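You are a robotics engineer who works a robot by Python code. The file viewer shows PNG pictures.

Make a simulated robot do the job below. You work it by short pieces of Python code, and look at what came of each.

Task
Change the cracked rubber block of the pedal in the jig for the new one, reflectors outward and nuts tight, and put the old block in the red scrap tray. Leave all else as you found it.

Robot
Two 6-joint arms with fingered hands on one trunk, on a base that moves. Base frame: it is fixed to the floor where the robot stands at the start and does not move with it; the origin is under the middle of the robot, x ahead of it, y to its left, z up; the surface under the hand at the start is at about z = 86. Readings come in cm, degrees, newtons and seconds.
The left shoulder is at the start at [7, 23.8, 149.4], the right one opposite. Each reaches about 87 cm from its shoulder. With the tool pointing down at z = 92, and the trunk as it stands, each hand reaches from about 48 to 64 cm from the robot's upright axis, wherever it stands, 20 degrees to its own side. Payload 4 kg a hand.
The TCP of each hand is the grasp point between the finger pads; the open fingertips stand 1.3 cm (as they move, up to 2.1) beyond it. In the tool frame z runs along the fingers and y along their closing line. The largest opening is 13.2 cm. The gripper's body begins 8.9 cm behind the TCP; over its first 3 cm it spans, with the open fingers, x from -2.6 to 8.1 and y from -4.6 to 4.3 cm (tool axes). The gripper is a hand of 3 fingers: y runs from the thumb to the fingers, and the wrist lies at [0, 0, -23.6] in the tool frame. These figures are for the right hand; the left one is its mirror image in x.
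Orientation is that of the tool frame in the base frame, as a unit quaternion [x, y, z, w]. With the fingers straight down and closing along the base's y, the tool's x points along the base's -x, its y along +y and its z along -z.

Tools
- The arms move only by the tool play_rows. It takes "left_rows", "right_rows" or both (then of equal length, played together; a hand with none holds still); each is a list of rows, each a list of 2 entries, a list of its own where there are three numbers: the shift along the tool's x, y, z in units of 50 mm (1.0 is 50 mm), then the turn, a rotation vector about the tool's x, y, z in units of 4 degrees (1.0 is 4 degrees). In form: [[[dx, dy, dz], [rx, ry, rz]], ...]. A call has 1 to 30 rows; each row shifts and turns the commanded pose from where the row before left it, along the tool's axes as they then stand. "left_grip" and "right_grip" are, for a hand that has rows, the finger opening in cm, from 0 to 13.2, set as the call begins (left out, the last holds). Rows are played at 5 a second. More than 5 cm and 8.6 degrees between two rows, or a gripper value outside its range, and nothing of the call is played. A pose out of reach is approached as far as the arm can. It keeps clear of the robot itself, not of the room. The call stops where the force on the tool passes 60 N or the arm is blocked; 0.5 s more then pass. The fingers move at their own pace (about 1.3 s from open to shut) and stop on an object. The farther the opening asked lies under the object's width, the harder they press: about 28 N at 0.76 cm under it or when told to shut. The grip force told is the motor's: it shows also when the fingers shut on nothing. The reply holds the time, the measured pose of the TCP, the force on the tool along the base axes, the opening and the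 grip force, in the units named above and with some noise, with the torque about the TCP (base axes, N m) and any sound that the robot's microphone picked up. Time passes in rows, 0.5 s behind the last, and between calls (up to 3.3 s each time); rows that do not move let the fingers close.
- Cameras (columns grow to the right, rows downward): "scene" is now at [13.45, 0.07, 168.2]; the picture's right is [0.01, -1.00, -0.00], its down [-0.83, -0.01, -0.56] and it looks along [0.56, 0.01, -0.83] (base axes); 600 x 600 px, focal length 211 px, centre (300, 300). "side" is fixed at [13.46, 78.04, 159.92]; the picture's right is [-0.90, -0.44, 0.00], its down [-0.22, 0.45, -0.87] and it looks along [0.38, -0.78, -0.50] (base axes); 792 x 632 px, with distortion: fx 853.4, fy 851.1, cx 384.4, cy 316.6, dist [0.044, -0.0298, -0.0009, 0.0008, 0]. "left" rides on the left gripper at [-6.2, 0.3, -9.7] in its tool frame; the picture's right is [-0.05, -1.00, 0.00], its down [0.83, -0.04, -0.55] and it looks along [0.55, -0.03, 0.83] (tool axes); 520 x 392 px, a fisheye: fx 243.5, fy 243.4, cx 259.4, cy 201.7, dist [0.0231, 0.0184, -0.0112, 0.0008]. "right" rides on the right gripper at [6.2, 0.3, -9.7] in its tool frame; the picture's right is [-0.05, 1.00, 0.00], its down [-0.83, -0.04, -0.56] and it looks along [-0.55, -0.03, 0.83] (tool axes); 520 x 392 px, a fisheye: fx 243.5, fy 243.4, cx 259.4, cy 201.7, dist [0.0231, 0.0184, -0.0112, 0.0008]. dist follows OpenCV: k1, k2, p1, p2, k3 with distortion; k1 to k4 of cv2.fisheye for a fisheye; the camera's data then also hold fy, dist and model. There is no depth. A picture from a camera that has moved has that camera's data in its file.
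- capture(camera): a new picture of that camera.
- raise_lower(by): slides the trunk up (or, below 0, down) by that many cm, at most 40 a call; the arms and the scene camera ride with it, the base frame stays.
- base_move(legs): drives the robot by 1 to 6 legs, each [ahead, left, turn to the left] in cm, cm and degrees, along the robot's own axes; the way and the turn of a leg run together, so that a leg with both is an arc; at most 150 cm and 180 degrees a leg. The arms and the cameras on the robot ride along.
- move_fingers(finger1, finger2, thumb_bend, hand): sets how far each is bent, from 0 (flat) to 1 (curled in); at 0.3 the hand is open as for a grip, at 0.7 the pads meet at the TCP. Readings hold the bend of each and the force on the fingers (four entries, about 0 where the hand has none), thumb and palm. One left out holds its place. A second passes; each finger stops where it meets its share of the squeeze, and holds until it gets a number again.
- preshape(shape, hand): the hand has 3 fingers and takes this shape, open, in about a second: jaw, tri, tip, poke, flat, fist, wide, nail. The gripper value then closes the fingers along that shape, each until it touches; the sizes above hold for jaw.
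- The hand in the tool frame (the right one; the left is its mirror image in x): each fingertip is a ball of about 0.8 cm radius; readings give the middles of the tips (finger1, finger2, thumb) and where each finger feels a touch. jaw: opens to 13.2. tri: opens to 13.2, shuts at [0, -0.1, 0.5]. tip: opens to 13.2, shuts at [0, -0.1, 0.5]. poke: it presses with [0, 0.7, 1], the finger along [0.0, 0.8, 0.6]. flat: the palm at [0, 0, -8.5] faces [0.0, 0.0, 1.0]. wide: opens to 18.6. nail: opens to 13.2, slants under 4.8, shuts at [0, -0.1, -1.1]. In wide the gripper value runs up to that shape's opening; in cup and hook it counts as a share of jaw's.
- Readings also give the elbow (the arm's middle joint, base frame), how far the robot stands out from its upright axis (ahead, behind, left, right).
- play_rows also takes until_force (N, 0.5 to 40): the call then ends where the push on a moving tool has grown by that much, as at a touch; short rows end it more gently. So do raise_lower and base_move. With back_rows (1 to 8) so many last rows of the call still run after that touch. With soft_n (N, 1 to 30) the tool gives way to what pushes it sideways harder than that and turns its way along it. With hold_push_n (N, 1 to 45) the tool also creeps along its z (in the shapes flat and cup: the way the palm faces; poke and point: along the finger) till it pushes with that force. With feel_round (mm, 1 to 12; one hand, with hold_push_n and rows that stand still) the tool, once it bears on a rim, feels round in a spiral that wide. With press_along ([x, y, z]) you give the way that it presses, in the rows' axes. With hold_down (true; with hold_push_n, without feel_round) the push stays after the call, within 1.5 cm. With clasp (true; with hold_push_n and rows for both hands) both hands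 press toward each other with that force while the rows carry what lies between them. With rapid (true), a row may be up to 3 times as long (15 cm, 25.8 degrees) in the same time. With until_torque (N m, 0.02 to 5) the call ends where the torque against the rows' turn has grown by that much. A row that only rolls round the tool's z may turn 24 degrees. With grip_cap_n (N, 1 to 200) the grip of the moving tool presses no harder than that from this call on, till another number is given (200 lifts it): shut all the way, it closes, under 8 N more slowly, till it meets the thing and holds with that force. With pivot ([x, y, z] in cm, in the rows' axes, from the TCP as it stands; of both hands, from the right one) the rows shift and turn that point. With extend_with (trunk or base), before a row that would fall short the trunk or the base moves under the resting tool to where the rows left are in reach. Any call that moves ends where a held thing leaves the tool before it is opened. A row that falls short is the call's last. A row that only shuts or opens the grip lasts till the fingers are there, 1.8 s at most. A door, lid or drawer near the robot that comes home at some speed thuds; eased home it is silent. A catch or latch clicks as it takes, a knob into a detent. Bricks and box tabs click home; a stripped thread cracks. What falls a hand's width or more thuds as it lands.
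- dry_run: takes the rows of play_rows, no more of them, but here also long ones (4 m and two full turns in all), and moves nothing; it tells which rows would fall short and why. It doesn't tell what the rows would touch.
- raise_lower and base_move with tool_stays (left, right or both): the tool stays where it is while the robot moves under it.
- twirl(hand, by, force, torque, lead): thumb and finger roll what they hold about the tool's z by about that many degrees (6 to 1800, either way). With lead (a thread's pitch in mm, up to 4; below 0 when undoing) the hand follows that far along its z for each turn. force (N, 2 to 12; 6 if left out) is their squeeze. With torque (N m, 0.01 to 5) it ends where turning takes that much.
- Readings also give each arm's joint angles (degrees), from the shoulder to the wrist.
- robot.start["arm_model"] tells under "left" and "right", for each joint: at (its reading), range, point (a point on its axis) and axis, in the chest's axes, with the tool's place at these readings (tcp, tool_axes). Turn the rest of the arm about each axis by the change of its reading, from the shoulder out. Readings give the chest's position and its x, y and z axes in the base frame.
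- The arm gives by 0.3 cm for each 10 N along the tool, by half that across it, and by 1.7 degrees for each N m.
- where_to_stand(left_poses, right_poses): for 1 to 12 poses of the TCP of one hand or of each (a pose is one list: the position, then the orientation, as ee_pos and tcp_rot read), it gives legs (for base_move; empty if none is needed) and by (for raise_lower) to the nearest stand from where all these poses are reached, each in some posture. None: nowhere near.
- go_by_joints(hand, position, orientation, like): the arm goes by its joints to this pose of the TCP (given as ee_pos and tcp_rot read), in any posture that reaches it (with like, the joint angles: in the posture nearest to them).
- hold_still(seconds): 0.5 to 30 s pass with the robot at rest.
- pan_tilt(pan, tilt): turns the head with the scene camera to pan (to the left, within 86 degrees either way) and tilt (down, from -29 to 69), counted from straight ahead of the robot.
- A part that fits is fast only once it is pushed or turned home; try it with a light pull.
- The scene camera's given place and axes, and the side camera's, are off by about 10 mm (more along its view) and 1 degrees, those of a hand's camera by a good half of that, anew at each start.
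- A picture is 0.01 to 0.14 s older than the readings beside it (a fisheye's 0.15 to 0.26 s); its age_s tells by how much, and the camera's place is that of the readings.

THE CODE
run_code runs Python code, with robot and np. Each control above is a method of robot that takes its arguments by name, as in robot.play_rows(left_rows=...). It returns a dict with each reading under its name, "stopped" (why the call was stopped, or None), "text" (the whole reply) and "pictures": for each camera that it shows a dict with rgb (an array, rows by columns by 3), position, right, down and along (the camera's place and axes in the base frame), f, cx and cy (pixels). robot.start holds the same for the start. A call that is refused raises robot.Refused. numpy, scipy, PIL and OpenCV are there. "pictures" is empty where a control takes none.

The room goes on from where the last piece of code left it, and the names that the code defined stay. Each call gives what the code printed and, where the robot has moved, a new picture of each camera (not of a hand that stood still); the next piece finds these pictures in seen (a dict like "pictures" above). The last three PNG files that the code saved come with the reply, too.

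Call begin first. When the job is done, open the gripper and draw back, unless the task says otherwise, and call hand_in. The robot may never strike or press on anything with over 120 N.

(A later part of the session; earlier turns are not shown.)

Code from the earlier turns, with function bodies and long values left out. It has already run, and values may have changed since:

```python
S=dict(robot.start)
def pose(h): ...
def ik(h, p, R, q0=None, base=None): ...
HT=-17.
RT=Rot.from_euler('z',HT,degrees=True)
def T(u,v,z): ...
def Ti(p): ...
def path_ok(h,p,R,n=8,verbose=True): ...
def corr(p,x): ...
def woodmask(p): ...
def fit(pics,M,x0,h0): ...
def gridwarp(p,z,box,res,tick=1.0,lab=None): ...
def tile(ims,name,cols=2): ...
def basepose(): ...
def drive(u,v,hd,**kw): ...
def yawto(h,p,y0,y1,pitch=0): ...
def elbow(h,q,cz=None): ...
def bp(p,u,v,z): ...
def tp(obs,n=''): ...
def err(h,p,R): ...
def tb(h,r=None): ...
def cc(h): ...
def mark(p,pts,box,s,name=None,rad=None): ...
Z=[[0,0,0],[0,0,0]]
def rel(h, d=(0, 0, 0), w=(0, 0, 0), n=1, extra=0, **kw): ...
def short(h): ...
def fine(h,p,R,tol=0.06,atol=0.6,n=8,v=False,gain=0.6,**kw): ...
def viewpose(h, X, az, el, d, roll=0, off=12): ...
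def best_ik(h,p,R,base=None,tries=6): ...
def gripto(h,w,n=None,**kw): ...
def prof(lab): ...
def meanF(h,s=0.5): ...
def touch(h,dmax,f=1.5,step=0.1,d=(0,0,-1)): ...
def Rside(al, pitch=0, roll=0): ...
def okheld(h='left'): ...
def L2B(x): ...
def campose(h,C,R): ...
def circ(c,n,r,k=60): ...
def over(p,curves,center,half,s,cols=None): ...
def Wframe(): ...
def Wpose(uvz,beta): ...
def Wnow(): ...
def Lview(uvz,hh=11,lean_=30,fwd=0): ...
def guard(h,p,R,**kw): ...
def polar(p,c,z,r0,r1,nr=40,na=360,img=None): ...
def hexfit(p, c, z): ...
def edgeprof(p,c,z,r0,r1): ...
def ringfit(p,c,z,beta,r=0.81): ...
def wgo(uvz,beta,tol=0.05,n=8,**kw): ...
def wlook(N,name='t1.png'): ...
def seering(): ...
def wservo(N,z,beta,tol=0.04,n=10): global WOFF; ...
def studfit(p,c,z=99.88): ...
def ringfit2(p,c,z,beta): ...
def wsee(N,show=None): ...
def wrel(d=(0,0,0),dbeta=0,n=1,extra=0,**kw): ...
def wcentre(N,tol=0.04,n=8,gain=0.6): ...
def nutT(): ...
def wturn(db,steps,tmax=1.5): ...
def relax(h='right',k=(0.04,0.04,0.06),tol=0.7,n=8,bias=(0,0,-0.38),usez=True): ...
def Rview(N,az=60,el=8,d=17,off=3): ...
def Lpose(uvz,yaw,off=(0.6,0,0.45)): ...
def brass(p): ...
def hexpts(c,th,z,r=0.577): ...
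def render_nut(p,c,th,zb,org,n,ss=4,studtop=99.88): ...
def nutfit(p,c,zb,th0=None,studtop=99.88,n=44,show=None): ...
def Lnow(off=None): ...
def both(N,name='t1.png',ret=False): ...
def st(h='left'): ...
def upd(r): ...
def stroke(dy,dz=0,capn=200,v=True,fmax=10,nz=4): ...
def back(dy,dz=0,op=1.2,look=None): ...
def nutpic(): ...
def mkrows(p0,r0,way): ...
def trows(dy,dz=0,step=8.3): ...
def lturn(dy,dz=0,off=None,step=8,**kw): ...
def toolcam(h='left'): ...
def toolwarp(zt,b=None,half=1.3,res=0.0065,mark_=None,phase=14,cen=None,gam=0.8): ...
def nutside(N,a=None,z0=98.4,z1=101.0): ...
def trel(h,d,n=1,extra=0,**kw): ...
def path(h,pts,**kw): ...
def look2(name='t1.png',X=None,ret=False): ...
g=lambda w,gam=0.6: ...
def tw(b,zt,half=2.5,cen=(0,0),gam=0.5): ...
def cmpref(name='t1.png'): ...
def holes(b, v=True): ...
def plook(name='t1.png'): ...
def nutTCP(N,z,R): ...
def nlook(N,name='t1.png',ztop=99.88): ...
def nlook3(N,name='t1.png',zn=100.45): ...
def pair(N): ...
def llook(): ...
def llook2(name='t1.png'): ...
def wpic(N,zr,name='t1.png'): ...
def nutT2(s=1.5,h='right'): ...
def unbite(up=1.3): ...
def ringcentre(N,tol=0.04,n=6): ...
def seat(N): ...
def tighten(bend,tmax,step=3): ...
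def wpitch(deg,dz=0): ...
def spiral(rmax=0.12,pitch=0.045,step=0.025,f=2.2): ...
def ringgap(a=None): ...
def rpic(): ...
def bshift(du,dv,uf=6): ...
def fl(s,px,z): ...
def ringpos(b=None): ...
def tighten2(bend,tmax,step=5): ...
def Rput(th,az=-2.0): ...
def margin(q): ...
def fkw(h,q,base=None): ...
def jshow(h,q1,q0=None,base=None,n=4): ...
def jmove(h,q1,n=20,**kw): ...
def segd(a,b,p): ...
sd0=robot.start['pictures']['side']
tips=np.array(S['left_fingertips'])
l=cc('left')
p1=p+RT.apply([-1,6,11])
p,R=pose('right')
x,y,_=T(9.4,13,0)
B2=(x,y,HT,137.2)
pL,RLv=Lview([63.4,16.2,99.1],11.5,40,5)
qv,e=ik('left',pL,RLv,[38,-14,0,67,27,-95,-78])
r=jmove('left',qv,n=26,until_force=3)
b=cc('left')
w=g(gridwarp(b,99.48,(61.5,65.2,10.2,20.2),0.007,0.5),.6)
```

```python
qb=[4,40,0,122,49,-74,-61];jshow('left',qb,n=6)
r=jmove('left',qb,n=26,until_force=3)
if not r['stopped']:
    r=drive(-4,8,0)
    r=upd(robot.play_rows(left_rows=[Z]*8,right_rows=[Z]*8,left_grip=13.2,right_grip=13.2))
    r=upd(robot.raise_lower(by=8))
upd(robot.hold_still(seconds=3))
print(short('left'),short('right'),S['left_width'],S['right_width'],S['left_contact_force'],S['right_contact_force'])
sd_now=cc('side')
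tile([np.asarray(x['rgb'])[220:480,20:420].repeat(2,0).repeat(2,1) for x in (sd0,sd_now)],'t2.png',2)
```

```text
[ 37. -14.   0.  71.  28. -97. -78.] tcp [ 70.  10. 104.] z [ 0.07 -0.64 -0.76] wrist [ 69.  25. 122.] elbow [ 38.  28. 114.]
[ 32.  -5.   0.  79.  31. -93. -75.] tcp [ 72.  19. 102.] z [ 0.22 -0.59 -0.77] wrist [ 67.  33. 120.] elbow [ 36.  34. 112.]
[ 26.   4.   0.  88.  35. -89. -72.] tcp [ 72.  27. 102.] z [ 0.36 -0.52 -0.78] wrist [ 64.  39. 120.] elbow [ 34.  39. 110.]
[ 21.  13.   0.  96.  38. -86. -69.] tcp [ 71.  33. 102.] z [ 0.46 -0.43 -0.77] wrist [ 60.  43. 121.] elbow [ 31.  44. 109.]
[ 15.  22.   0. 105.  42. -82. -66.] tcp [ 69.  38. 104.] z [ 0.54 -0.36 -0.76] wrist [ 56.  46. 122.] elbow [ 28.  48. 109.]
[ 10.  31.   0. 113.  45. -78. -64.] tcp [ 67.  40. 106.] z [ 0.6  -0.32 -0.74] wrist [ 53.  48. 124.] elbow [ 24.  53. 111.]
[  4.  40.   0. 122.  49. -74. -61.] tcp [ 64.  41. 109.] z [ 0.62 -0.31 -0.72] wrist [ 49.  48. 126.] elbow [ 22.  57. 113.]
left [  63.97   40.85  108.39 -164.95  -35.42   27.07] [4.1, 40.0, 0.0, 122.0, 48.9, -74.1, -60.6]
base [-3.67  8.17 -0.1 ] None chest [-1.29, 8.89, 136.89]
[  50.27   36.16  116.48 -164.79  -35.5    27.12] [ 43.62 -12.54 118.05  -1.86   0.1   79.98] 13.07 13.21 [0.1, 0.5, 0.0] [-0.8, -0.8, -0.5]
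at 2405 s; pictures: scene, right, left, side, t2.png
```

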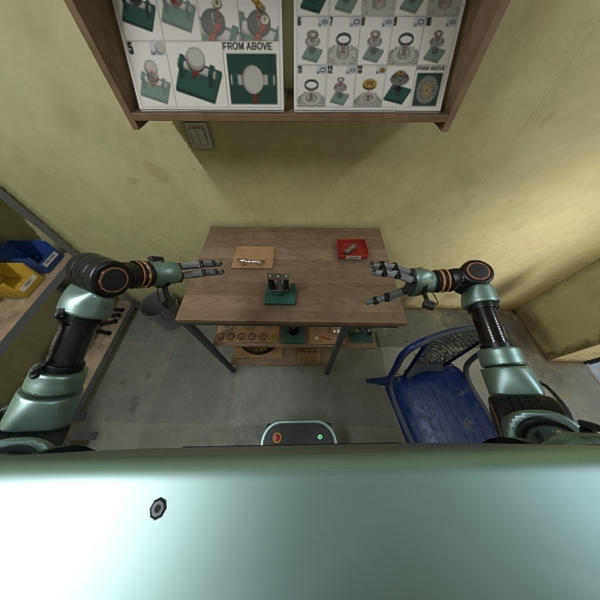

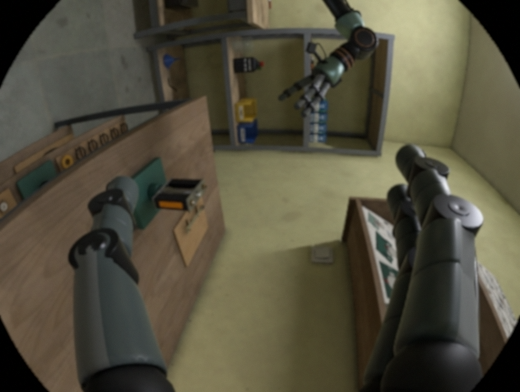

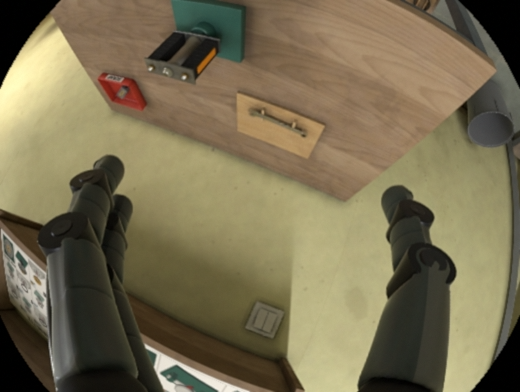

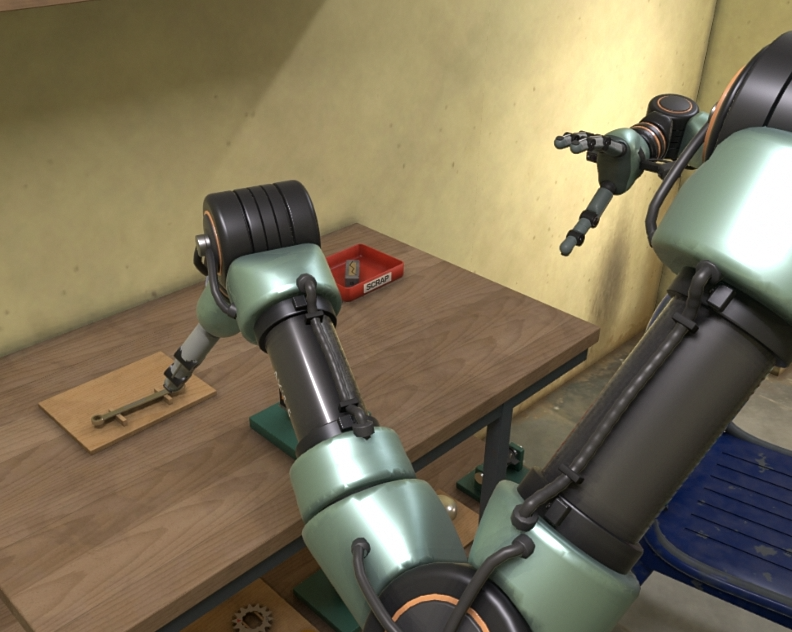

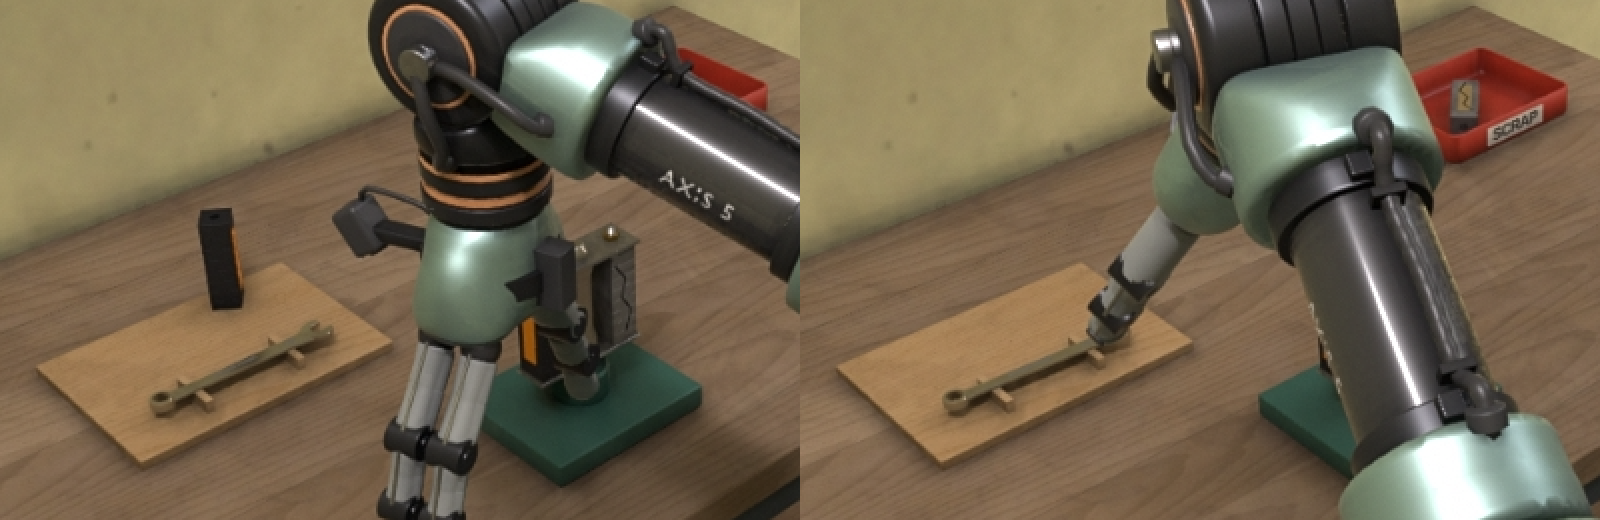

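Request:
hand_in()

```text
Handed in.
```

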